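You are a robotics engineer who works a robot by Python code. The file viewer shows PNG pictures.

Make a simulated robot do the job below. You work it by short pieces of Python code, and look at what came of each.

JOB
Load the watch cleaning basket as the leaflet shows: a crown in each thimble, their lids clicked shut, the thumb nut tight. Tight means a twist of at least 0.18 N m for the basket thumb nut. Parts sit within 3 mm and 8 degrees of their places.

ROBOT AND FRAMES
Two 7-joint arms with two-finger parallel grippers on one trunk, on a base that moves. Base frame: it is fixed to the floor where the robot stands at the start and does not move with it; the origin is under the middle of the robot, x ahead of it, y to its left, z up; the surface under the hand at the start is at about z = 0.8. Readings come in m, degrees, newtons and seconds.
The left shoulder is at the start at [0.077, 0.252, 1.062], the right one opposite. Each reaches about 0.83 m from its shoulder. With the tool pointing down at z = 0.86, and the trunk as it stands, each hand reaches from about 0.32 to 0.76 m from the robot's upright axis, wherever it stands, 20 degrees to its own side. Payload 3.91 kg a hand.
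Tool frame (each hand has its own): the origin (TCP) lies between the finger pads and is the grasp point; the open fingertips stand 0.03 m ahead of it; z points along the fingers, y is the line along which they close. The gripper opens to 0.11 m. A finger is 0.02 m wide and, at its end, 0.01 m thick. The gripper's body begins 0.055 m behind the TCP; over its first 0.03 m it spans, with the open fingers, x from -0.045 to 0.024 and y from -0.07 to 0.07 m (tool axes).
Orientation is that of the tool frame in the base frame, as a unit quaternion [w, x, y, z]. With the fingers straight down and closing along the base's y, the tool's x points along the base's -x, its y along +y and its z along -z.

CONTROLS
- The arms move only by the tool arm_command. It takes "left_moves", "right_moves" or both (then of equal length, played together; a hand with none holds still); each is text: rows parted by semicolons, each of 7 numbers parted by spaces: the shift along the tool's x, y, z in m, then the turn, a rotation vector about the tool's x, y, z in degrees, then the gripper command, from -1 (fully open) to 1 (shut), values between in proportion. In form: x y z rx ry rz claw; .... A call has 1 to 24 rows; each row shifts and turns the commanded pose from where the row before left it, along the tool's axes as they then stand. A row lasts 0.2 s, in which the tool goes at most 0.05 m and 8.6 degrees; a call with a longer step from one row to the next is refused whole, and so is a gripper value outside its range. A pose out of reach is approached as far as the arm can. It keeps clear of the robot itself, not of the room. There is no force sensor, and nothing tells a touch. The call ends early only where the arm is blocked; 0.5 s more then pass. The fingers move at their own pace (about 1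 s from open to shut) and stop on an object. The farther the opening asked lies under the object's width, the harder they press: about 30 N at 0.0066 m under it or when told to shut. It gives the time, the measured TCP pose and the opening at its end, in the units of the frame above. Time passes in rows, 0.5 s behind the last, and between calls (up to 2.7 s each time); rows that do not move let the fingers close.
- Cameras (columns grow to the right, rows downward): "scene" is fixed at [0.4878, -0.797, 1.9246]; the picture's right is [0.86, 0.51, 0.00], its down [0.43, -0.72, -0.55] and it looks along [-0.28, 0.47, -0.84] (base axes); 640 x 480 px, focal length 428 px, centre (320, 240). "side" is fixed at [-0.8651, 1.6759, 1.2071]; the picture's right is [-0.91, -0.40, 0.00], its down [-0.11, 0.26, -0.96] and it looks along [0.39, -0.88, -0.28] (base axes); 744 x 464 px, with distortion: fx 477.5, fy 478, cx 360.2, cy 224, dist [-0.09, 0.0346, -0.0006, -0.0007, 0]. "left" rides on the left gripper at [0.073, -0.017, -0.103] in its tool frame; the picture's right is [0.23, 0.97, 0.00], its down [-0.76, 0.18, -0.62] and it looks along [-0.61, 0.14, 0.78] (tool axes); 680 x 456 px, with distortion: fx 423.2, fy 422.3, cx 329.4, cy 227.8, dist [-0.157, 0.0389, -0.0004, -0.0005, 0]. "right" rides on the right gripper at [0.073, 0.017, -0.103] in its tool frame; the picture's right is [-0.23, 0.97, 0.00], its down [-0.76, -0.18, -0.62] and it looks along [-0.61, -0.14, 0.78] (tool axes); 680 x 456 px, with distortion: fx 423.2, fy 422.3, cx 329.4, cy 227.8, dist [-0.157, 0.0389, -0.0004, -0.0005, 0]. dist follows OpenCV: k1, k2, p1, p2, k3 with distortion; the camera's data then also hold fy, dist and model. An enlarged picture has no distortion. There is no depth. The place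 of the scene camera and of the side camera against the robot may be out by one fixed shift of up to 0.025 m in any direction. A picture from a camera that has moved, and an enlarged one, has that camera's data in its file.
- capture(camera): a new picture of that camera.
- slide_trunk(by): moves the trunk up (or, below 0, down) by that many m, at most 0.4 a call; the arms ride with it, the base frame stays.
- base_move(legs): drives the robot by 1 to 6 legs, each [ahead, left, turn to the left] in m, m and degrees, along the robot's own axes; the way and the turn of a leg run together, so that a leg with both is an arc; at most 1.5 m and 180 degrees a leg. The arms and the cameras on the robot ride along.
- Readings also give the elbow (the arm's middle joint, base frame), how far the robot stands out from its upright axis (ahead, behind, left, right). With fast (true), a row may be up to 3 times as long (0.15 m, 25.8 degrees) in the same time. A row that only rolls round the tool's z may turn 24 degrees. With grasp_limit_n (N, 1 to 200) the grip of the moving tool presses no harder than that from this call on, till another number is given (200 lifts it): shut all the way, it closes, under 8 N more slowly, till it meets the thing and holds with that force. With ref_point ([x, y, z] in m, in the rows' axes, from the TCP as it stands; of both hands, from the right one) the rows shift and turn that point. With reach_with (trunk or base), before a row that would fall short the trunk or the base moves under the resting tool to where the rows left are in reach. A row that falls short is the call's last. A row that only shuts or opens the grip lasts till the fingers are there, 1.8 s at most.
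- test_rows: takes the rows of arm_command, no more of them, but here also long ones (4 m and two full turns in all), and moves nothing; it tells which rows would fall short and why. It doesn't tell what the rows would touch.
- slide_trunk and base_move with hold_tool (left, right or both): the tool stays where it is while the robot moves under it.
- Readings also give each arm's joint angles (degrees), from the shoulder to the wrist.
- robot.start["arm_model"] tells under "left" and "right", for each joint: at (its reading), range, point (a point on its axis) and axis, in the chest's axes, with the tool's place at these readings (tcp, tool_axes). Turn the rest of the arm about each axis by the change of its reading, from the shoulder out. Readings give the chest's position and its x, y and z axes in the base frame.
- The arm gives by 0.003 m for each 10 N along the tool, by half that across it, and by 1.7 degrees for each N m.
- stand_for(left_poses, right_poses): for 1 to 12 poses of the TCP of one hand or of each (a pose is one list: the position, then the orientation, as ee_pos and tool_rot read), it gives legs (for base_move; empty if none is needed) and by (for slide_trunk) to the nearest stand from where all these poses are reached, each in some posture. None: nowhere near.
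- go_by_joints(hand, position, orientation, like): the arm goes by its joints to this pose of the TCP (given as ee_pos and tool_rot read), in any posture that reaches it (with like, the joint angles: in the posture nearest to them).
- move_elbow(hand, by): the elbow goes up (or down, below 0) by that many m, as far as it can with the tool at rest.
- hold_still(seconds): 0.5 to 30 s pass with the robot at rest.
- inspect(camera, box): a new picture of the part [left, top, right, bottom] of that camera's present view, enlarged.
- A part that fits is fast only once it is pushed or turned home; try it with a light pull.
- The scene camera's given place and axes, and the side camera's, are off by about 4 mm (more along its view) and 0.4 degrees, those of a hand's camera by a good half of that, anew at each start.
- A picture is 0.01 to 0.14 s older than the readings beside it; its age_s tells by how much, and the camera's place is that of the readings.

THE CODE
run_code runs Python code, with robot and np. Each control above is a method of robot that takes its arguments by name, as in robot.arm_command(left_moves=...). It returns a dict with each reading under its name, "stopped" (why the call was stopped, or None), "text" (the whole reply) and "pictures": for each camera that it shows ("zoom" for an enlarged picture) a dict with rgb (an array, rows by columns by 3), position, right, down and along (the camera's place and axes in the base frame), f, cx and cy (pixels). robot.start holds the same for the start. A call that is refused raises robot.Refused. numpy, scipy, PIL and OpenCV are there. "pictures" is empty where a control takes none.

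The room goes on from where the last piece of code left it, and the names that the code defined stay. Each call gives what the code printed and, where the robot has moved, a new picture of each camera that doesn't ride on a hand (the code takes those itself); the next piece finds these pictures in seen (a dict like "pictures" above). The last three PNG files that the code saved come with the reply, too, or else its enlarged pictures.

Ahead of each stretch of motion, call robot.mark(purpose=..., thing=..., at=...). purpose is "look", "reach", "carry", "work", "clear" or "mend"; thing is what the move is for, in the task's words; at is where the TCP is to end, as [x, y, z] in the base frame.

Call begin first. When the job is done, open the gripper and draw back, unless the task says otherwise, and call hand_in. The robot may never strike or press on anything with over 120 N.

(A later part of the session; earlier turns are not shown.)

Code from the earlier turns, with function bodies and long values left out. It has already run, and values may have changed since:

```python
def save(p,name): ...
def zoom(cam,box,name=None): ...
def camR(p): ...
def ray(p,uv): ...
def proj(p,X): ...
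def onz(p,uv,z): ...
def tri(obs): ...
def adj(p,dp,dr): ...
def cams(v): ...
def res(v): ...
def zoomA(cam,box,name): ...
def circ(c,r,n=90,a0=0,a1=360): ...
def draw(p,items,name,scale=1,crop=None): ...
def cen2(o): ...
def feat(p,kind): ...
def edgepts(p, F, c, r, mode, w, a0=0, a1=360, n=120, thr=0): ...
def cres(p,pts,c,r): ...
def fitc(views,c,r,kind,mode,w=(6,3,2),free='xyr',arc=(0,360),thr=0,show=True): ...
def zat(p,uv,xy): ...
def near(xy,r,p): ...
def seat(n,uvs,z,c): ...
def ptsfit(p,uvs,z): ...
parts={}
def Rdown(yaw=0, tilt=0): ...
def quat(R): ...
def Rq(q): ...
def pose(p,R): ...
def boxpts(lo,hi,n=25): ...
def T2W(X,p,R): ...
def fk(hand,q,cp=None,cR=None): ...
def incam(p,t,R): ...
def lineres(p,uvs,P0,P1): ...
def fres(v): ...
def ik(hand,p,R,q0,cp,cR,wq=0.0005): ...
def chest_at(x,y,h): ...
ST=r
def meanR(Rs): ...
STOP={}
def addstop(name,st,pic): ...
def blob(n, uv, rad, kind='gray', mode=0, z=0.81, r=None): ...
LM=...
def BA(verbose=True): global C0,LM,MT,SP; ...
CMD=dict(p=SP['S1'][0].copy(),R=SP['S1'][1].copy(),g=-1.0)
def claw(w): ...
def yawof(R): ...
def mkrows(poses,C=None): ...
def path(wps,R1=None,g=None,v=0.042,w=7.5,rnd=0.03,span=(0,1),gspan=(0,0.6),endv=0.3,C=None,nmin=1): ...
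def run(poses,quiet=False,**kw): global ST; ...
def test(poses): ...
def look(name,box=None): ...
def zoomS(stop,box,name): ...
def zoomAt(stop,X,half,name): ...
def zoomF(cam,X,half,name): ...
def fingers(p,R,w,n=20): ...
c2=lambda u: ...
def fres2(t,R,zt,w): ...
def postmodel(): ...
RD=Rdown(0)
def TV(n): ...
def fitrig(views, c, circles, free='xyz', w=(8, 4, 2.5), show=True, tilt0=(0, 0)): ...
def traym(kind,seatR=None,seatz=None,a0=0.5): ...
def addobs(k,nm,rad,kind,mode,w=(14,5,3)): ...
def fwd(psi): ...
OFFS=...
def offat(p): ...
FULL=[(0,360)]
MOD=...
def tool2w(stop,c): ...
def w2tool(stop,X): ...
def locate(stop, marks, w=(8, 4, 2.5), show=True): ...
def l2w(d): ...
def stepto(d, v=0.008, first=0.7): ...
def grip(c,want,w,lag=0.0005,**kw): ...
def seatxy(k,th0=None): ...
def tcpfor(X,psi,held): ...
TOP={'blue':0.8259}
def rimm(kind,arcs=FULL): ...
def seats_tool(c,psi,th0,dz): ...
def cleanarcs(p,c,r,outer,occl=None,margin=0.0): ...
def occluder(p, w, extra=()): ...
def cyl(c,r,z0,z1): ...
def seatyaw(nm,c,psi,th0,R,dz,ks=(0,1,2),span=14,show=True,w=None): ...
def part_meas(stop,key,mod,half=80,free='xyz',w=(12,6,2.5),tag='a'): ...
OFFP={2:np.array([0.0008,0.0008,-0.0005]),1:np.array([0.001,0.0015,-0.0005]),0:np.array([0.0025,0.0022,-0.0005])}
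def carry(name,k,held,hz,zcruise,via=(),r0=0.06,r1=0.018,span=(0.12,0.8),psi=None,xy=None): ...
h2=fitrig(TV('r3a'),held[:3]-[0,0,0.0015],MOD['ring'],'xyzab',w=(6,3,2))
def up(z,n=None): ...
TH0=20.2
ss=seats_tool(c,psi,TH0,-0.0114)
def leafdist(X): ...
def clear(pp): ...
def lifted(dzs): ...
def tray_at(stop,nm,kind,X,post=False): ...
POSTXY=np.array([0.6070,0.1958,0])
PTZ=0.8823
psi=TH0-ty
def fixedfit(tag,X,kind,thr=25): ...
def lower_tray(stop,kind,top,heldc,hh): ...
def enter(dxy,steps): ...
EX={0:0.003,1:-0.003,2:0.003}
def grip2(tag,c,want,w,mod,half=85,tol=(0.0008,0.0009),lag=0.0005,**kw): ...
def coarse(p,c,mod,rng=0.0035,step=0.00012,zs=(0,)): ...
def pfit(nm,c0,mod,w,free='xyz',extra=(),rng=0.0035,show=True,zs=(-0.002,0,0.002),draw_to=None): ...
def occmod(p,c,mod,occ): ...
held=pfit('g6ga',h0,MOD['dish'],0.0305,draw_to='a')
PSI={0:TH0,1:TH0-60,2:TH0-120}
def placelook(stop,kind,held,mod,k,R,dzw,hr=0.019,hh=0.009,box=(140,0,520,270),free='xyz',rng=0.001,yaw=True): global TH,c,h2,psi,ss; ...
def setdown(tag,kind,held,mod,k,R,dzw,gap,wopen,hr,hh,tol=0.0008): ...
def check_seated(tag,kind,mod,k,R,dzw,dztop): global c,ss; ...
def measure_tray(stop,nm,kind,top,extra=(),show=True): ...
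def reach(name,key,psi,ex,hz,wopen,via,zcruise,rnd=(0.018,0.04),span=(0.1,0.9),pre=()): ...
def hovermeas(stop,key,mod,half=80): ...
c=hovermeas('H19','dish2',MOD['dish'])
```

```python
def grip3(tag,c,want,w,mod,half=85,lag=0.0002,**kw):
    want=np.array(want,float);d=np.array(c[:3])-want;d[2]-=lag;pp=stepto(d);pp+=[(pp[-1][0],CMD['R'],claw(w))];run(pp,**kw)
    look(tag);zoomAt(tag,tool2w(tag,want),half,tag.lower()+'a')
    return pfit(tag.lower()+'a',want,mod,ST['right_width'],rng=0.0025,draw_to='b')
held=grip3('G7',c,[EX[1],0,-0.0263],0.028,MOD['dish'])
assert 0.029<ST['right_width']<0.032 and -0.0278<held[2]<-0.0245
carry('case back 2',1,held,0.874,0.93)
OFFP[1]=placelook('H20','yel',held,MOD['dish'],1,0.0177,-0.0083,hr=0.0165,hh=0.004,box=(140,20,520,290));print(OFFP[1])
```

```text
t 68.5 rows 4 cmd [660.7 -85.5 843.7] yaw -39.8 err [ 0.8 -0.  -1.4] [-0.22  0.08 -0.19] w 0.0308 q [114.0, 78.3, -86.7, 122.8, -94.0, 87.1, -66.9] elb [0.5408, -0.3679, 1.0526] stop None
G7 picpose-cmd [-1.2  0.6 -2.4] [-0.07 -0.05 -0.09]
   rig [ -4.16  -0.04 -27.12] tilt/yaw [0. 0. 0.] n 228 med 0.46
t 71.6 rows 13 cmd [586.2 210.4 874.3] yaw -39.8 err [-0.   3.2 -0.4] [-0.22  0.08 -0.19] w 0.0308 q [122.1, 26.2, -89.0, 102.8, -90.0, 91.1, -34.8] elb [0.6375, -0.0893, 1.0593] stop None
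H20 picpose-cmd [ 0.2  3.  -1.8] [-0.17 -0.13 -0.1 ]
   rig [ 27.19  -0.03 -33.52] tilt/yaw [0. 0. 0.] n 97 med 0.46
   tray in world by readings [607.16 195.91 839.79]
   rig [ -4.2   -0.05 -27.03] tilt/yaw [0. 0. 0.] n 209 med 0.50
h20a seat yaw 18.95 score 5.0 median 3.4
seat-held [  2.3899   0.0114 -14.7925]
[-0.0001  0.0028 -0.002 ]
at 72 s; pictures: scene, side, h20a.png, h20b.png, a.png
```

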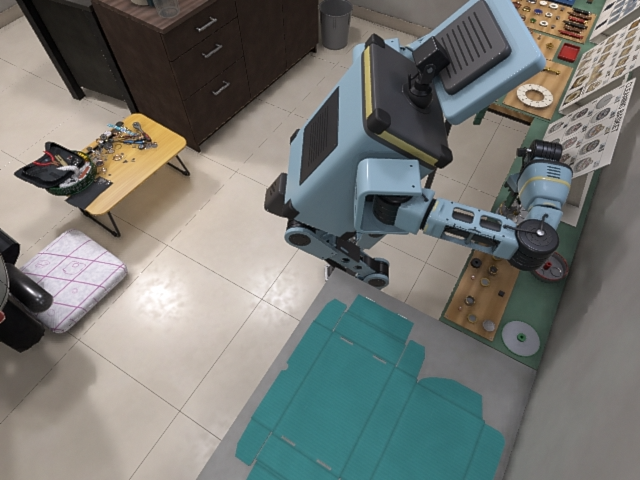

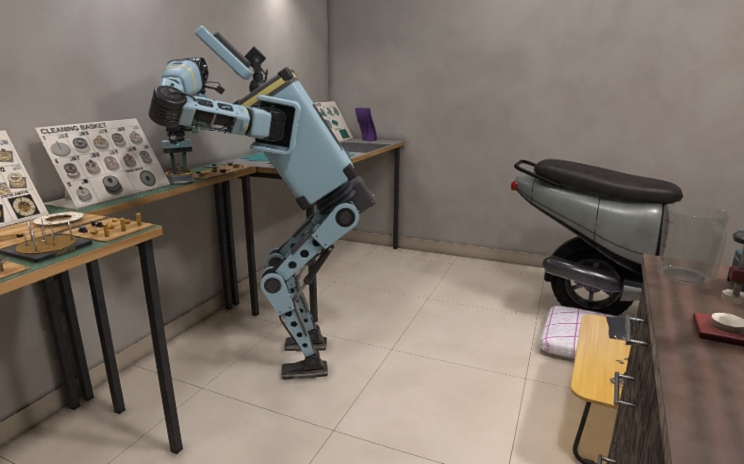

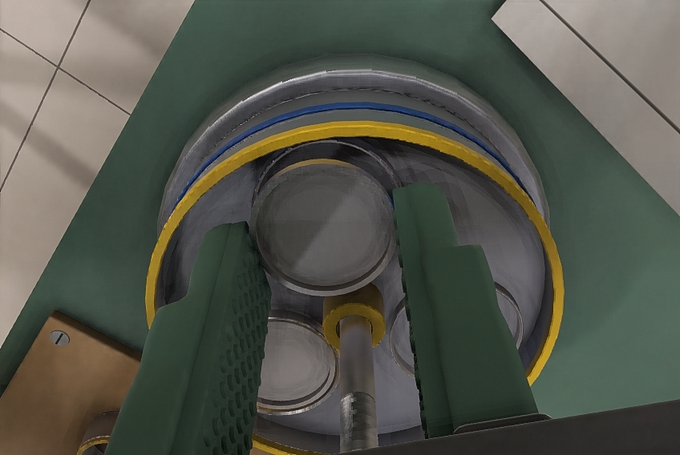

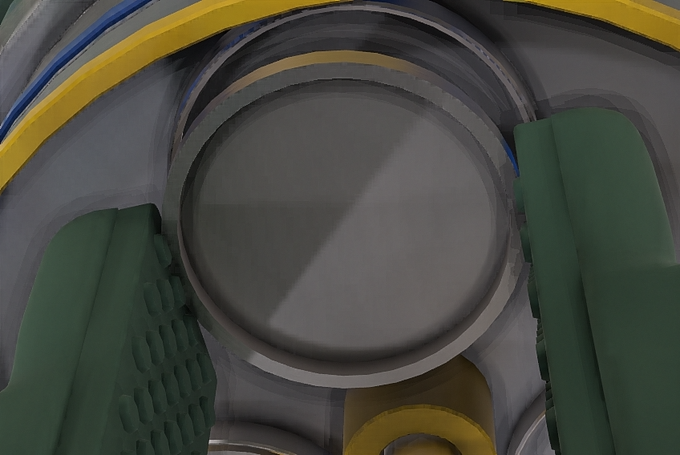

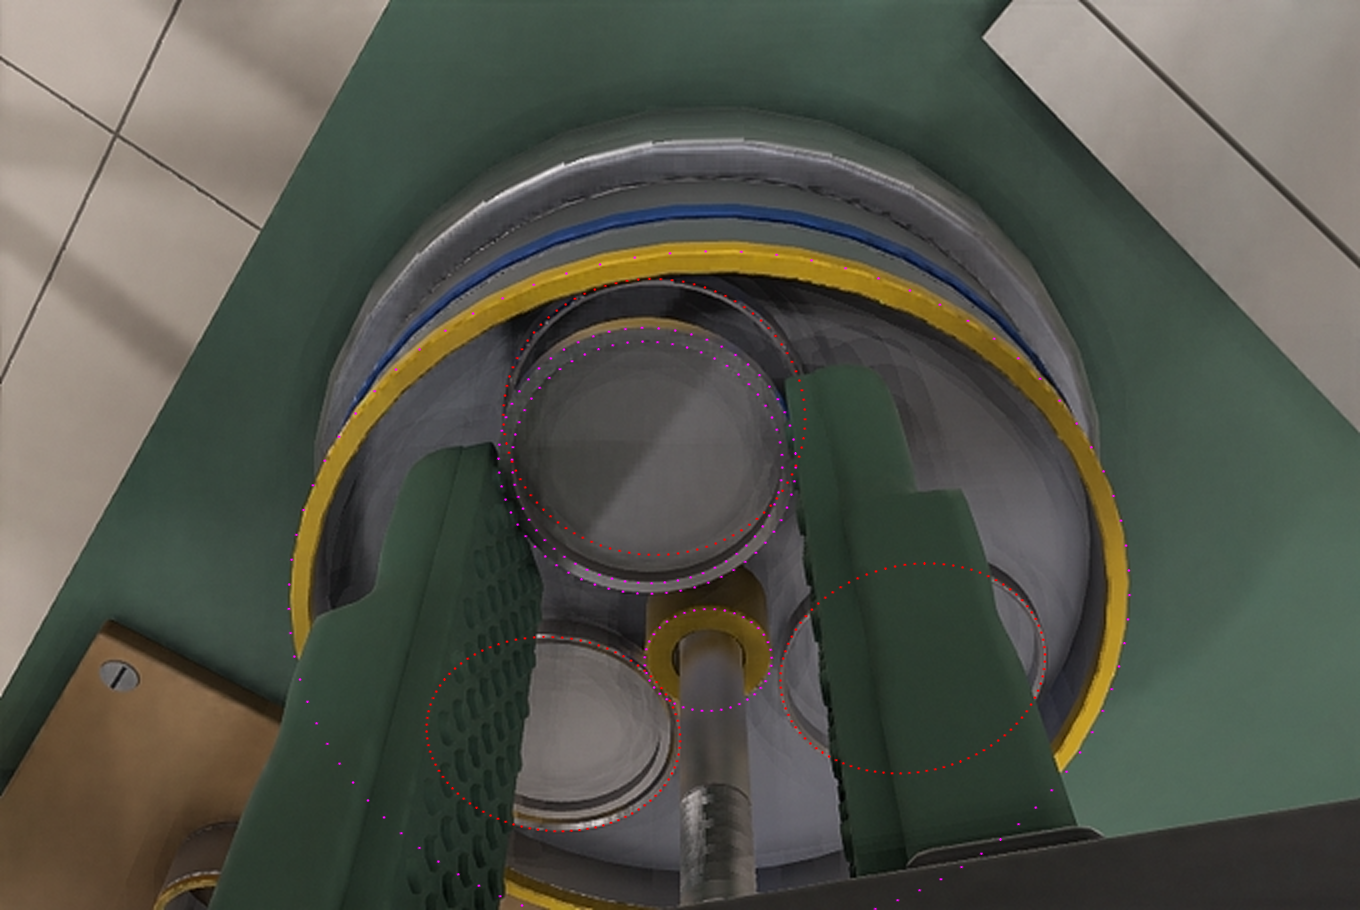

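```python
setdown('H21','yel',held,MOD['dish'],1,0.0177,-0.0083,0.0019,0.0365,0.0165,0.004)
check_seated('R6','yel',MOD['dish'],1,0.0177,-0.0083,-0.0072);
```

```text
move [ 2.3899  0.0114 -9.9203]
t 72.5 rows 3 cmd [588.1 208.9 864.4] yaw -39.8 err [-0.2  2.5  0.3] [-0.32  0.12 -0.19] w 0.0308 q [121.2, 26.6, -89.6, 102.8, -91.0, 90.3, -35.2] elb [0.6384, -0.0937, 1.0534] stop None
H21 picpose-cmd [-1.3  1.6 -0. ] [-0.17 -0.02 -0.16]
   rig [ 24.29   0.14 -24.12] tilt/yaw [0. 0. 0.] n 99 med 0.28
   tray in world by readings [606.01 195.34 840.48]
   rig [ -4.23  -0.03 -26.98] tilt/yaw [0. 0. 0.] n 213 med 0.29
seat-held [-0.482   0.1679 -5.4379]
   left [-0.482   0.1679 -0.5226]
t 73.1 rows 1 cmd [588.1 208.9 864.4] yaw -39.8 err [-0.1  2.6  0.3] [-0.22  0.08 -0.19] w 0.0368 q [121.2, 26.6, -89.5, 102.8, -91.0, 90.3, -35.2] elb [0.6384, -0.0937, 1.0534] stop None
R6 picpose-cmd [-1.3  1.6  0.1] [-0.16 -0.04 -0.16]
   rig [ 24.33  -0.06 -23.96] tilt/yaw [0. 0. 0.] n 96 med 0.48
   tray in world by readings [606.   195.25 840.68]
   rig [ -4.63   0.07 -31.16] tilt/yaw [0. 0. 0.] n 191 med 0.61
part-seat [0.043  0.1298 0.    ]
at 73 s; pictures: scene, side, r6a.png, r6b.png, a.png
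```

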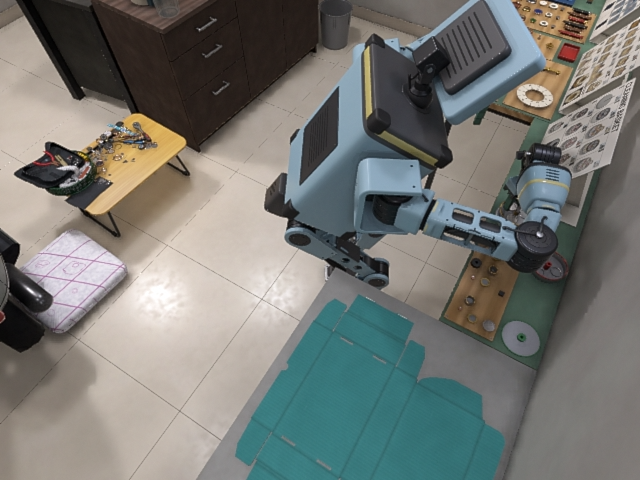

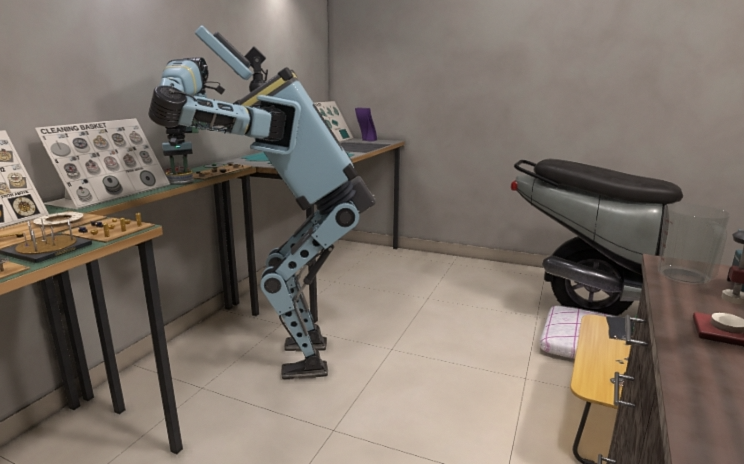

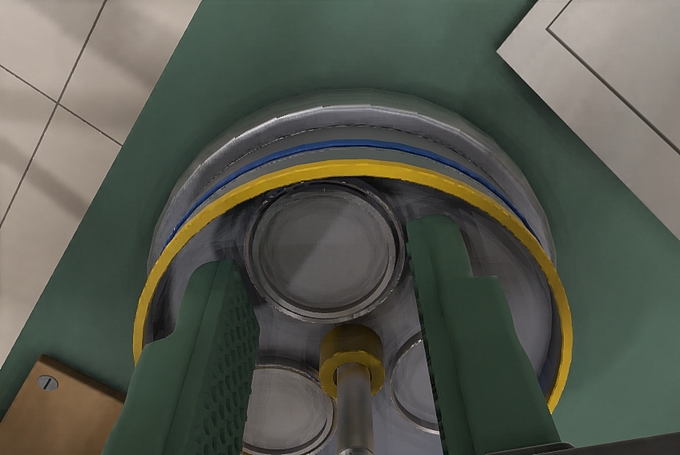

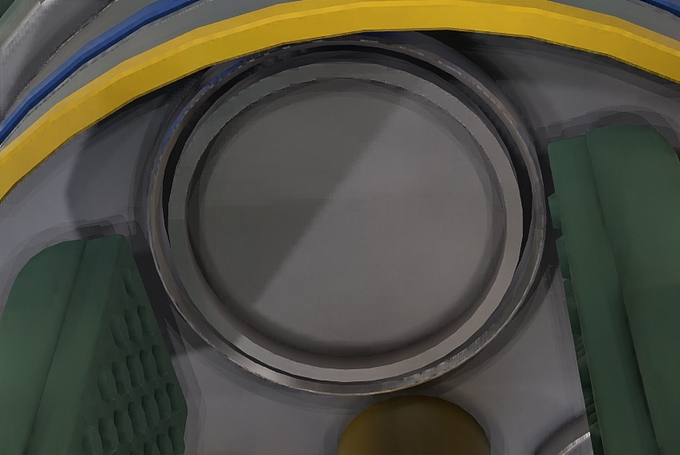

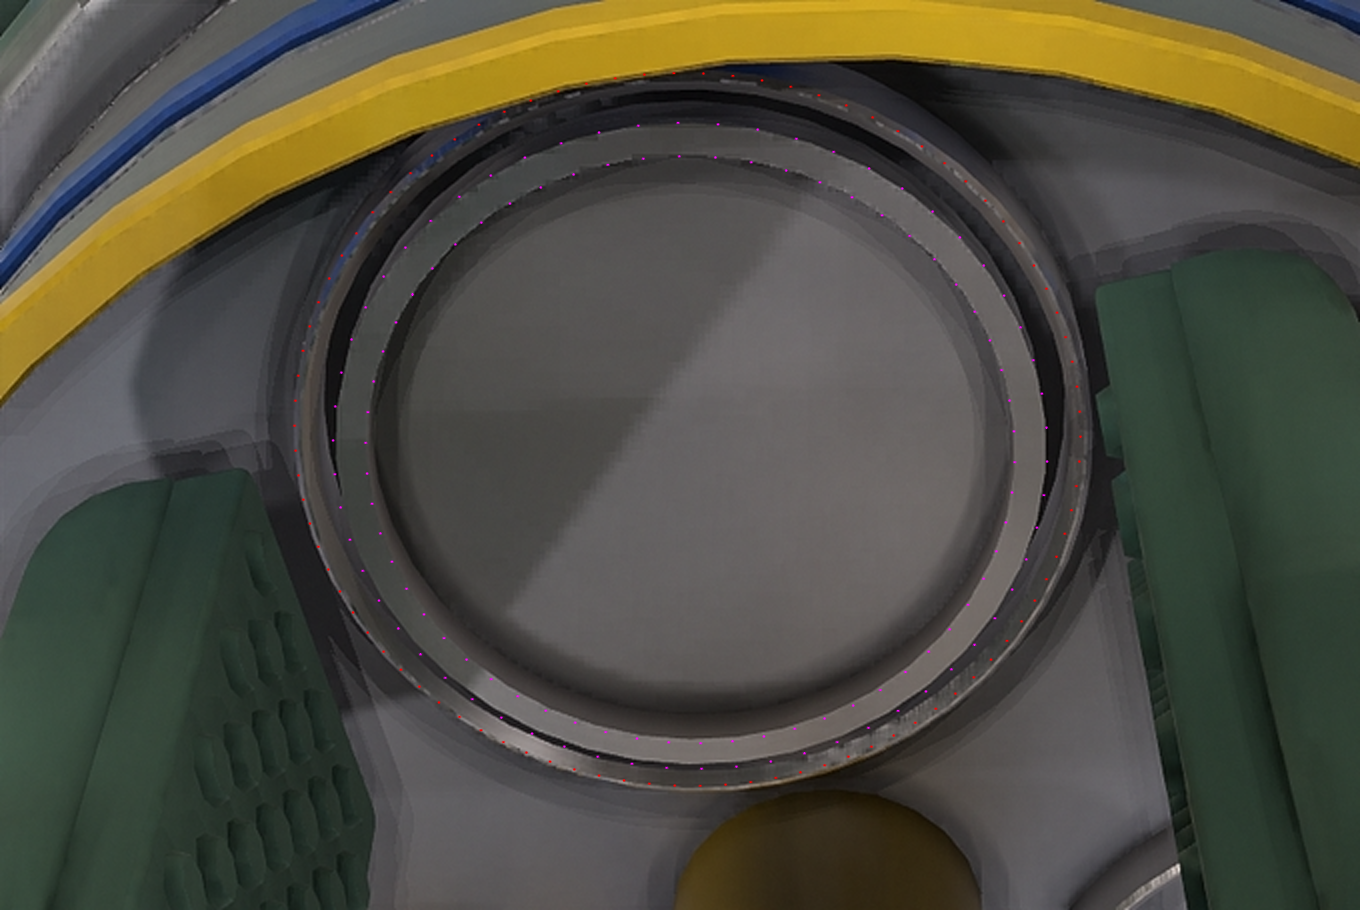

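```python
reach('case back 3','dish3',0,EX[0],0.8535,0.044,[up(0.932)],0.905,rnd=(0.018,0.06),span=(0.2,0.9))
c=hovermeas('H22','dish3',MOD['dish'])
```

```text
t 76.6 rows 15 cmd [ 654.6 -197.3  854.7] yaw -0.0 err [ 0.1 -0.7  1.8] [-0.11  0.   -0.34] w 0.0437 q [113.2, 97.2, -84.2, 124.1, -90.9, 86.7, -124.1] elb [0.457, -0.435, 1.0646] stop None
H22 picpose-cmd [-2.4 -0.1  0.8] [ 0.01 -0.01 -0.23]
   rig [  3.71   0.5  -40.4 ] tilt/yaw [0. 0. 0.] n 277 med 0.25
   expected [  3.43   0.98 -40.9 ] off [-1.42 -0.01  0.84]
at 77 s; pictures: scene, side, H22.png, h22a.png, a.png
```

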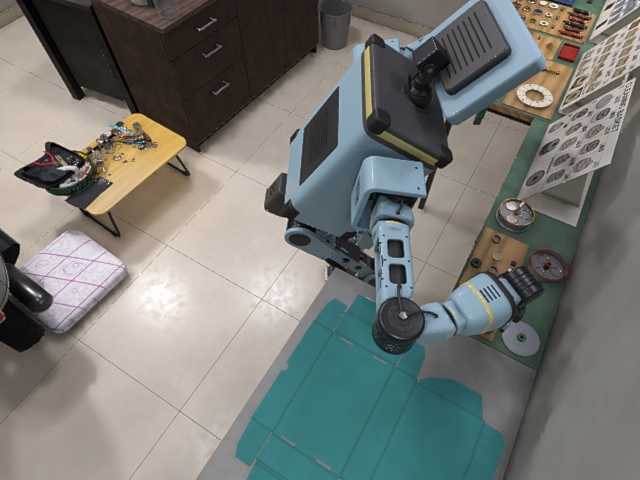

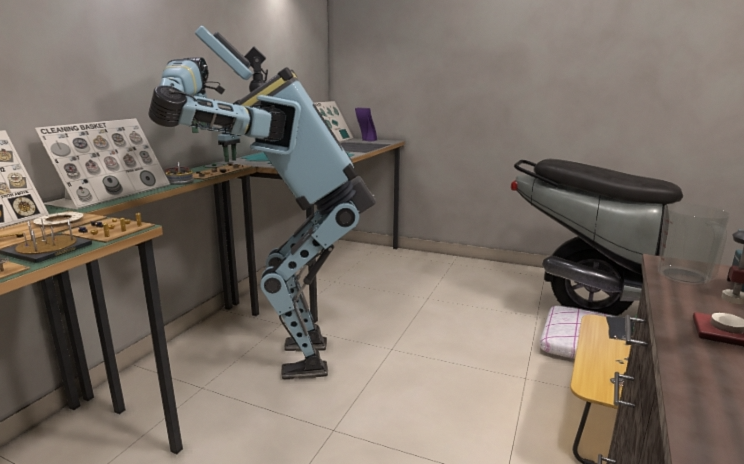

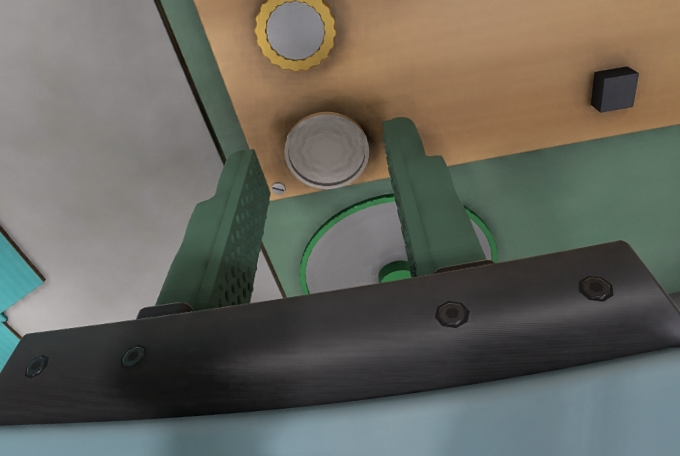

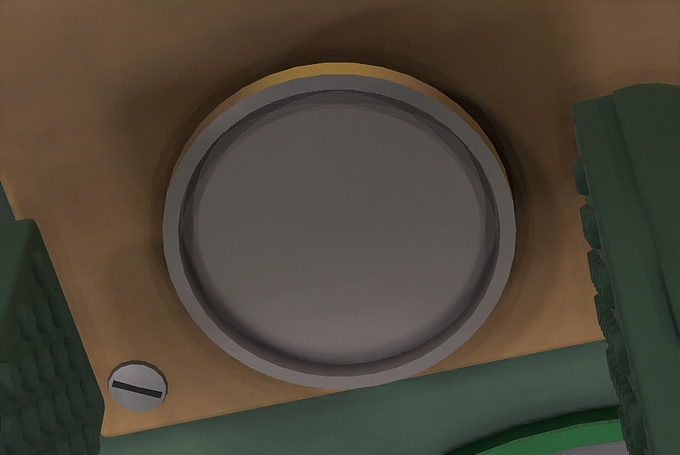

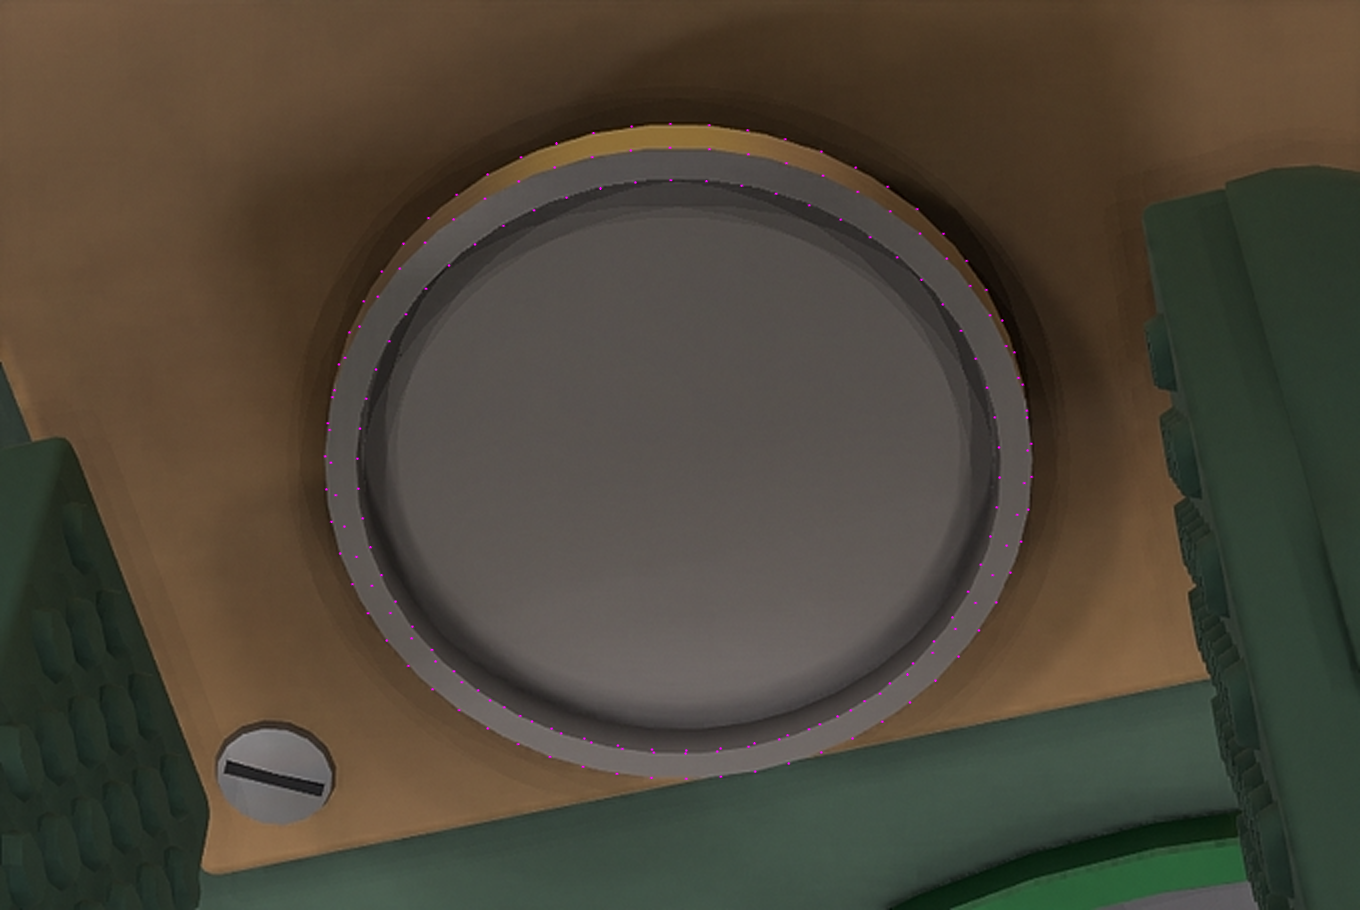

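```python
zoomAt('H22',parts['lid3'],70,'h22l');locate('H22',[('h22a',parts['dish3'],MOD['dish'][:2]),('h22a',LM['scrC'],MOD['screw'])],show=False)
held=grip3('G8',c,[EX[0],0,-0.0265],0.028,MOD['dish'],lag=0)
assert 0.029<ST['right_width']<0.032 and -0.0280<held[2]<-0.0240
OFFP[0]=np.array([0.0004,0.0022,-0.0008])
carry('case back 3',0,held,0.874,0.932,r0=0.07)
OFFP[0]=placelook('H23','yel',held,MOD['dish'],0,0.0177,-0.0083,hr=0.0165,hh=0.004);print(OFFP[0])
```

```text
t 78.3 rows 4 cmd [ 655.3 -196.8  840.8] yaw -0.0 err [-0.6  1.5  2.5] [-0.11  0.   -0.34] w 0.0305 q [111.6, 96.8, -85.5, 123.7, -92.4, 84.2, -123.9] elb [0.4569, -0.4313, 1.0641] stop None
G8 picpose-cmd [-1.1  0.5 -0.1] [ 0.05 -0.05 -0.19]
   rig [  2.55  -0.05 -25.75] tilt/yaw [0. 0. 0.] n 224 med 0.50
t 81.8 rows 15 cmd [631.4 202.8 874.8] yaw 20.2 err [ 3.6 -0.2  0.4] [-0.15  0.21 -0.28] w 0.0305 q [120.5, 28.6, -87.3, 96.4, -91.0, 92.2, -103.5] elb [0.6369, -0.1022, 1.0559] stop None
H23 picpose-cmd [ 1.  -0.3 -1. ] [-0.18  0.23 -0.32]
   rig [-26.92   2.19 -34.88] tilt/yaw [0. 0. 0.] n 74 med 0.27
   tray in world by readings [607.52 195.35 839.73]
   rig [  2.74  -0.03 -25.98] tilt/yaw [0. 0. 0.] n 151 med 0.27
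h23a seat yaw 21.95 score 6.5 median 4.8
seat-held [ -0.6558   2.2236 -17.1959]
[ 0.0016  0.0003 -0.0011]
at 82 s; pictures: scene, side, h23a.png, h23b.png, a.png
```

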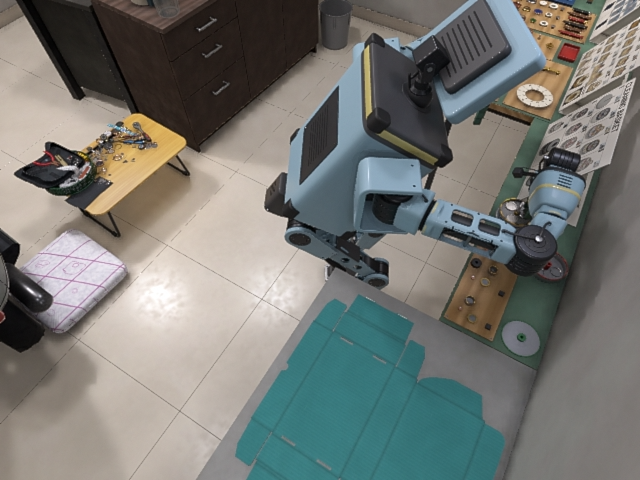

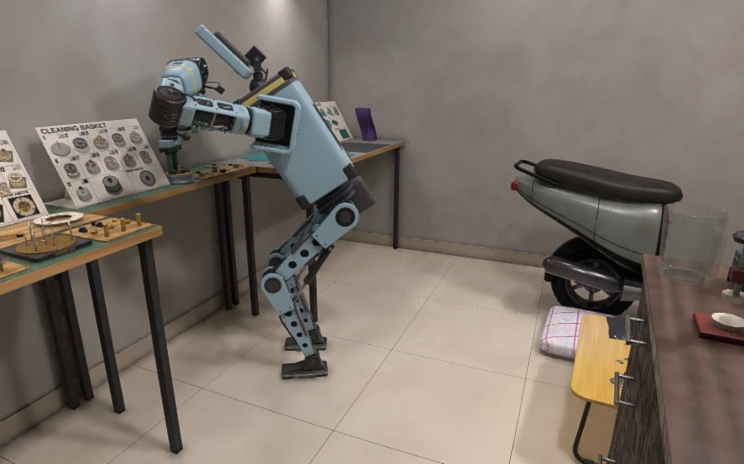

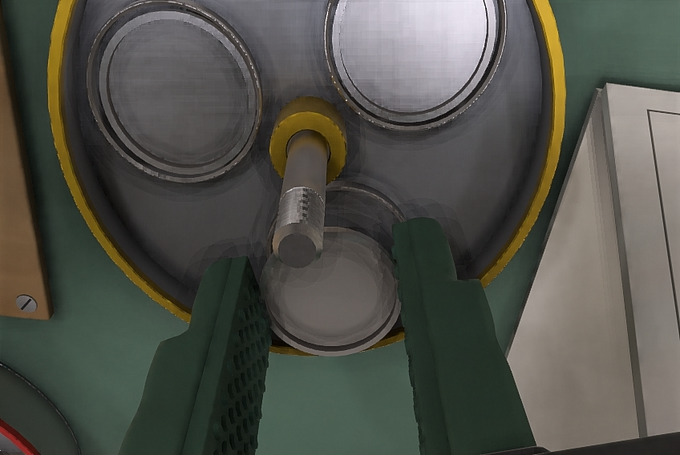

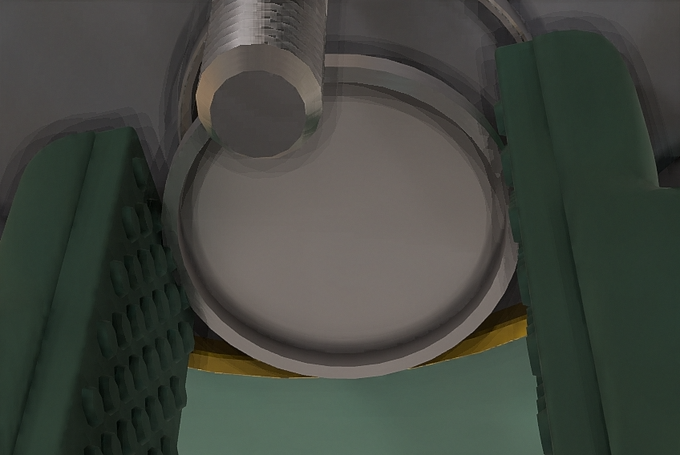

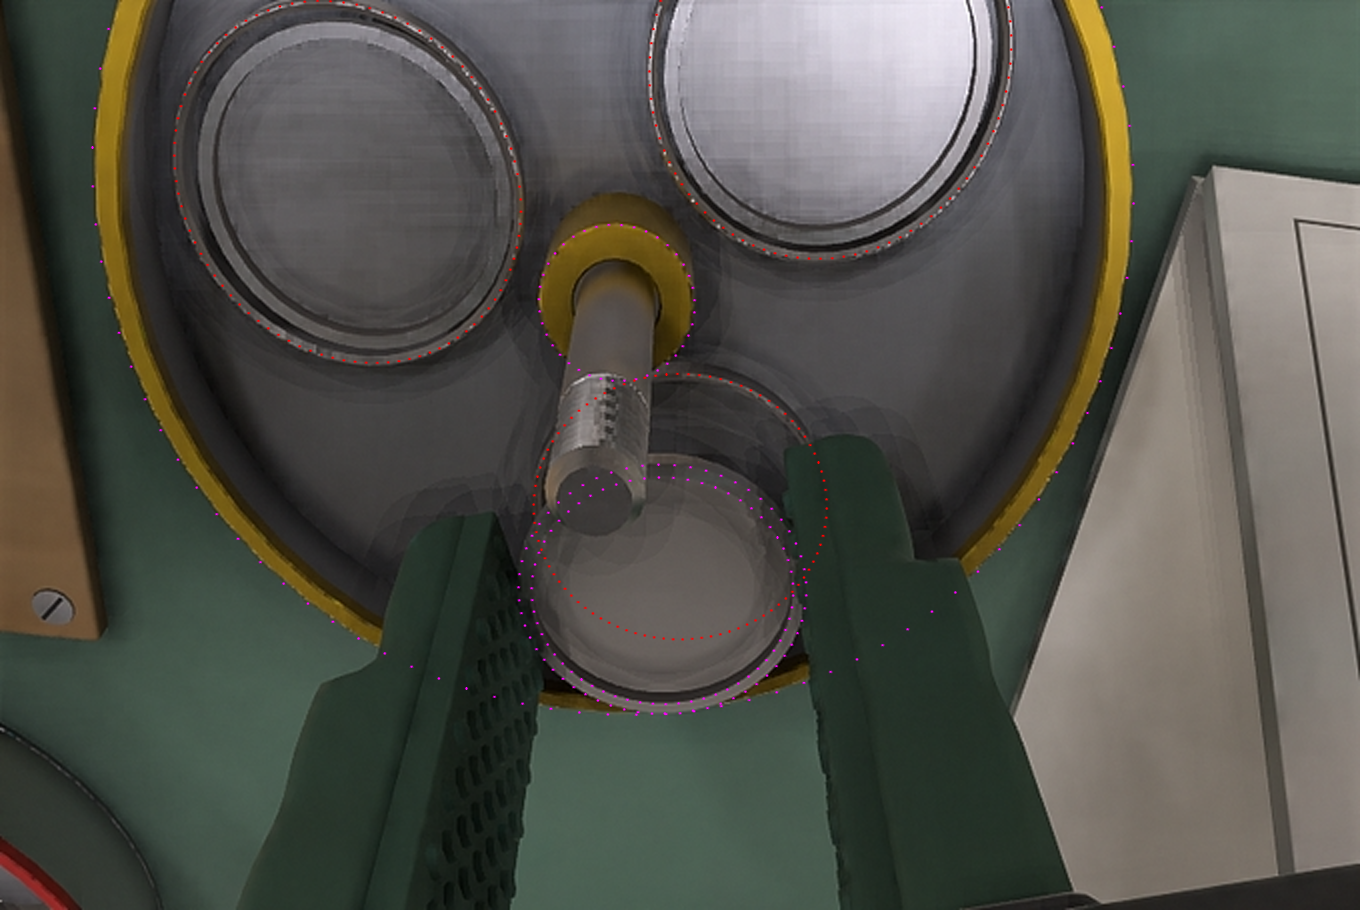

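```python
setdown('H24','yel',held,MOD['dish'],0,0.0177,-0.0083,0.0017,0.0365,0.0165,0.004)
check_seated('R7','yel',MOD['dish'],0,0.0177,-0.0083,-0.0072);
```

```text
move [ -0.6558   2.2236 -11.4796]
t 83.5 rows 3 cmd [630.  204.6 863.3] yaw 20.2 err [0.6 1.7 1.3] [-0.02  0.11 -0.28] w 0.0305 q [119.4, 28.2, -87.8, 96.4, -92.2, 91.2, -103.1] elb [0.6394, -0.1003, 1.0497] stop None
H24 picpose-cmd [ 0.1  0.4 -0.8] [-0.05  0.16 -0.29]
   rig [-25.9  -1.1 -23.6] tilt/yaw [0. 0. 0.] n 100 med 0.50
   tray in world by readings [606.33 195.78 840.01]
   rig [  2.8   -0.03 -26.1 ] tilt/yaw [0. 0. 0.] n 140 med 0.25
seat-held [ 0.3011 -1.065  -5.8003]
   left [ 0.3011 -1.065  -0.1965]
t 84.5 rows 3 cmd [630.5 204.  863.3] yaw 20.2 err [ 1.7  1.7 -0.8] [-0.15  0.21 -0.28] w 0.0366 q [119.3, 28.4, -87.9, 96.6, -92.2, 91.2, -103.1] elb [0.6373, -0.1004, 1.0513] stop None
R7 picpose-cmd [ 0.   1.4 -0.9] [-0.18  0.17 -0.23]
   rig [-25.11   0.02 -22.52] tilt/yaw [0. 0. 0.] n 100 med 0.49
   tray in world by readings [607.68 196.95 840.06]
   rig [  3.27  -0.66 -29.72] tilt/yaw [0. 0. 0.] n 153 med 0.25
part-seat [-0.6205 -0.6741  0.    ]
at 85 s; pictures: scene, side, r7a.png, r7b.png, a.png
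```

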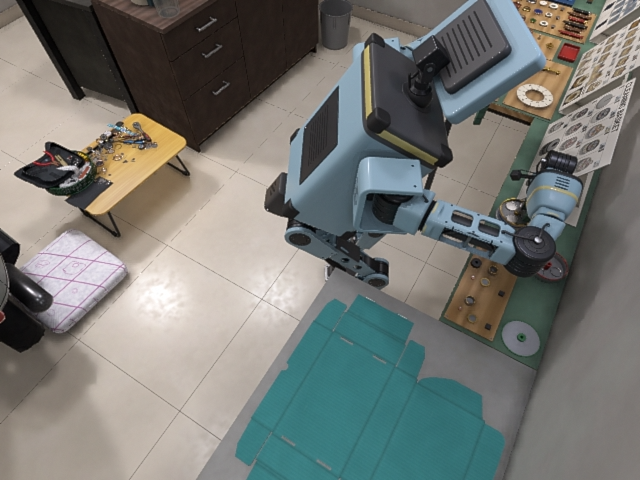

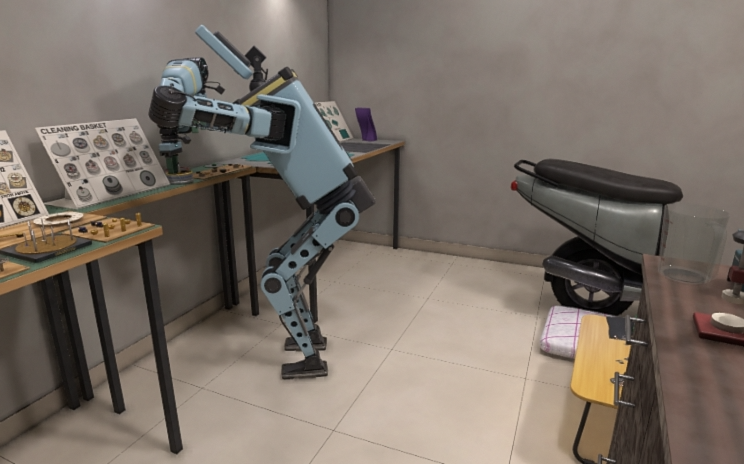

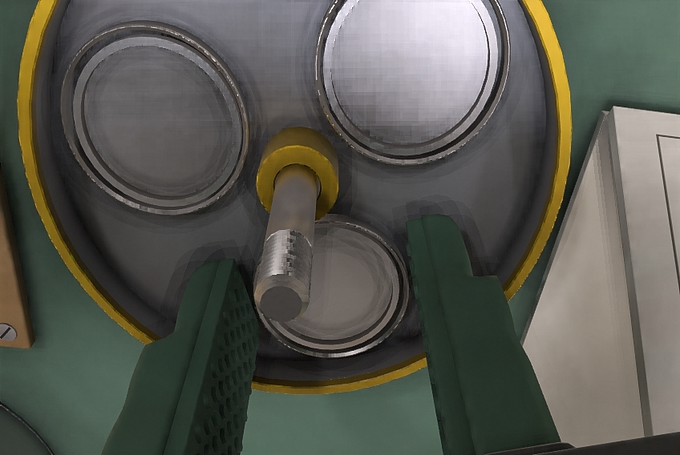

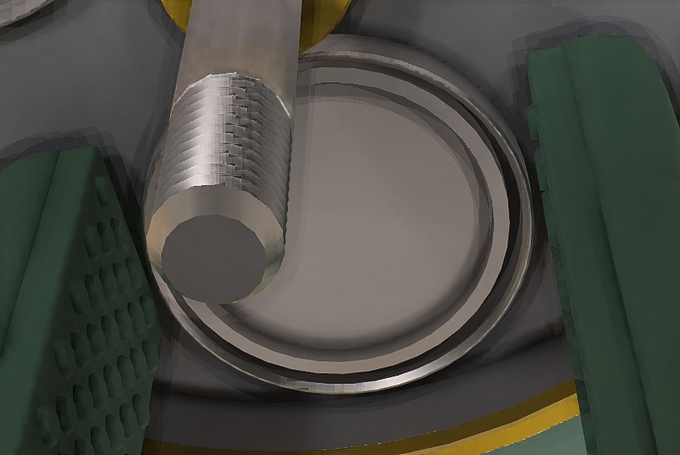

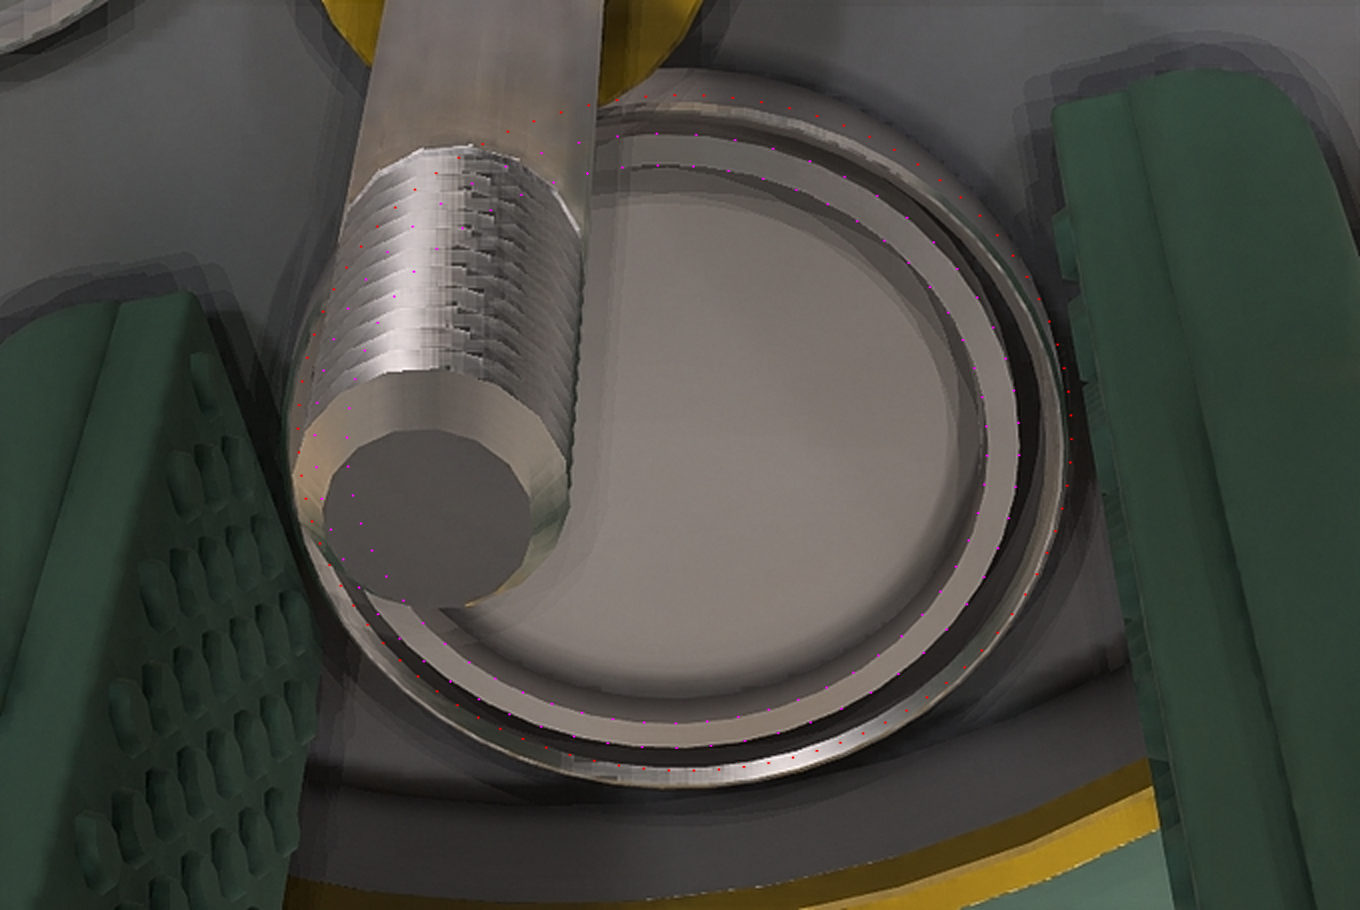

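```python
Y=LM['redhub'];tc=np.array([Y[0],Y[1],0.8615])-[0.0002,0.0003,-0.001]
robot.mark(purpose='reach',thing='red tray',at=[Y[0],Y[1],0.84])
p1,C=lifted([0.006,0.018])
pp=p1+path([np.r_[C['p'][:2],0.889],[0.668,0.172,0.889],[tc[0],tc[1],0.885],tc],Rdown(0),claw(0.034),rnd=[0.006,0.02,0.02],span=(0.08,0.7),gspan=(0.3,0.8),v=0.035,C=C)
print(clear(pp));run(pp);look('H25');zoomS('H25',[150,0,510,270],'h25a')
def tray_at(stop,nm,kind,X,post=False):
    p=TV(nm);c=w2tool(stop,X);occ=occluder(p,STOP[stop]['st']['right_width']+0.002)
    M=[(0,0,-0.0002,0.05197,kind,-1,FULL,3,'far'),(0,0,-0.0002,0.0495,kind,1,FULL,3,'near'),(0,0,-0.0022,0.0495,kind,1,FULL,3,'far')]
    c=coarse(p,c,occmod(p,c,M,occ),0.004,0.0002,zs=(-0.002,-0.001,0,0.001,0.002));m=occmod(p,c,M[:2],occ)
    c=fitrig(p,c[:3],m,'xyz',w=(4,3,2.5));c5=fitrig(p,c[:3],m,'xyzab',w=(2.5,));return c,c5
c,c5=tray_at('H25','h25a','red',Y);print('expected',w2tool('H25',Y)*1000)
ty=seatyaw('h25a',c,0,0,0.0147,-0.0203,span=5)
draw(TV('h25a'),[circ(c,.05197),circ(c,.008,40),circ(c,.0045,30),circ(c[:3]-[0,0,.0226],.008,40)]+[(circ(s,.0147),(0,255,0)) for s in seats_tool(c,0,ty,-0.0203)],'a',2);
```

```text
[23, 24, 26, 24, 28, 52, 78, 102, 124, 134, 135]
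t 87.1 rows 11 cmd [744.1  70.6 862.5] yaw 0.0 err [-0.8 -0.  -1.1] [-0.    0.11 -0.23] w 0.0349 q [119.6, 47.9, -87.2, 93.3, -91.7, 90.9, -105.9] elb [0.6294, -0.2145, 1.0483] stop None
H25 picpose-cmd [-1.9 -1.3 -0.9] [-0.09  0.19 -0.18]
   rig [  0.73   0.81 -38.79] tilt/yaw [0. 0. 0.] n 107 med 0.24
   rig [  0.72   0.79 -38.79] tilt/yaw [ 0.09 -0.02  0.  ] n 107 med 0.21
expected [  1.6445   1.0084 -38.6252]
h25a seat yaw 0.25 score 6.7 median 4.1
at 87 s; pictures: scene, side, H25.png, h25a.png, a.png
```

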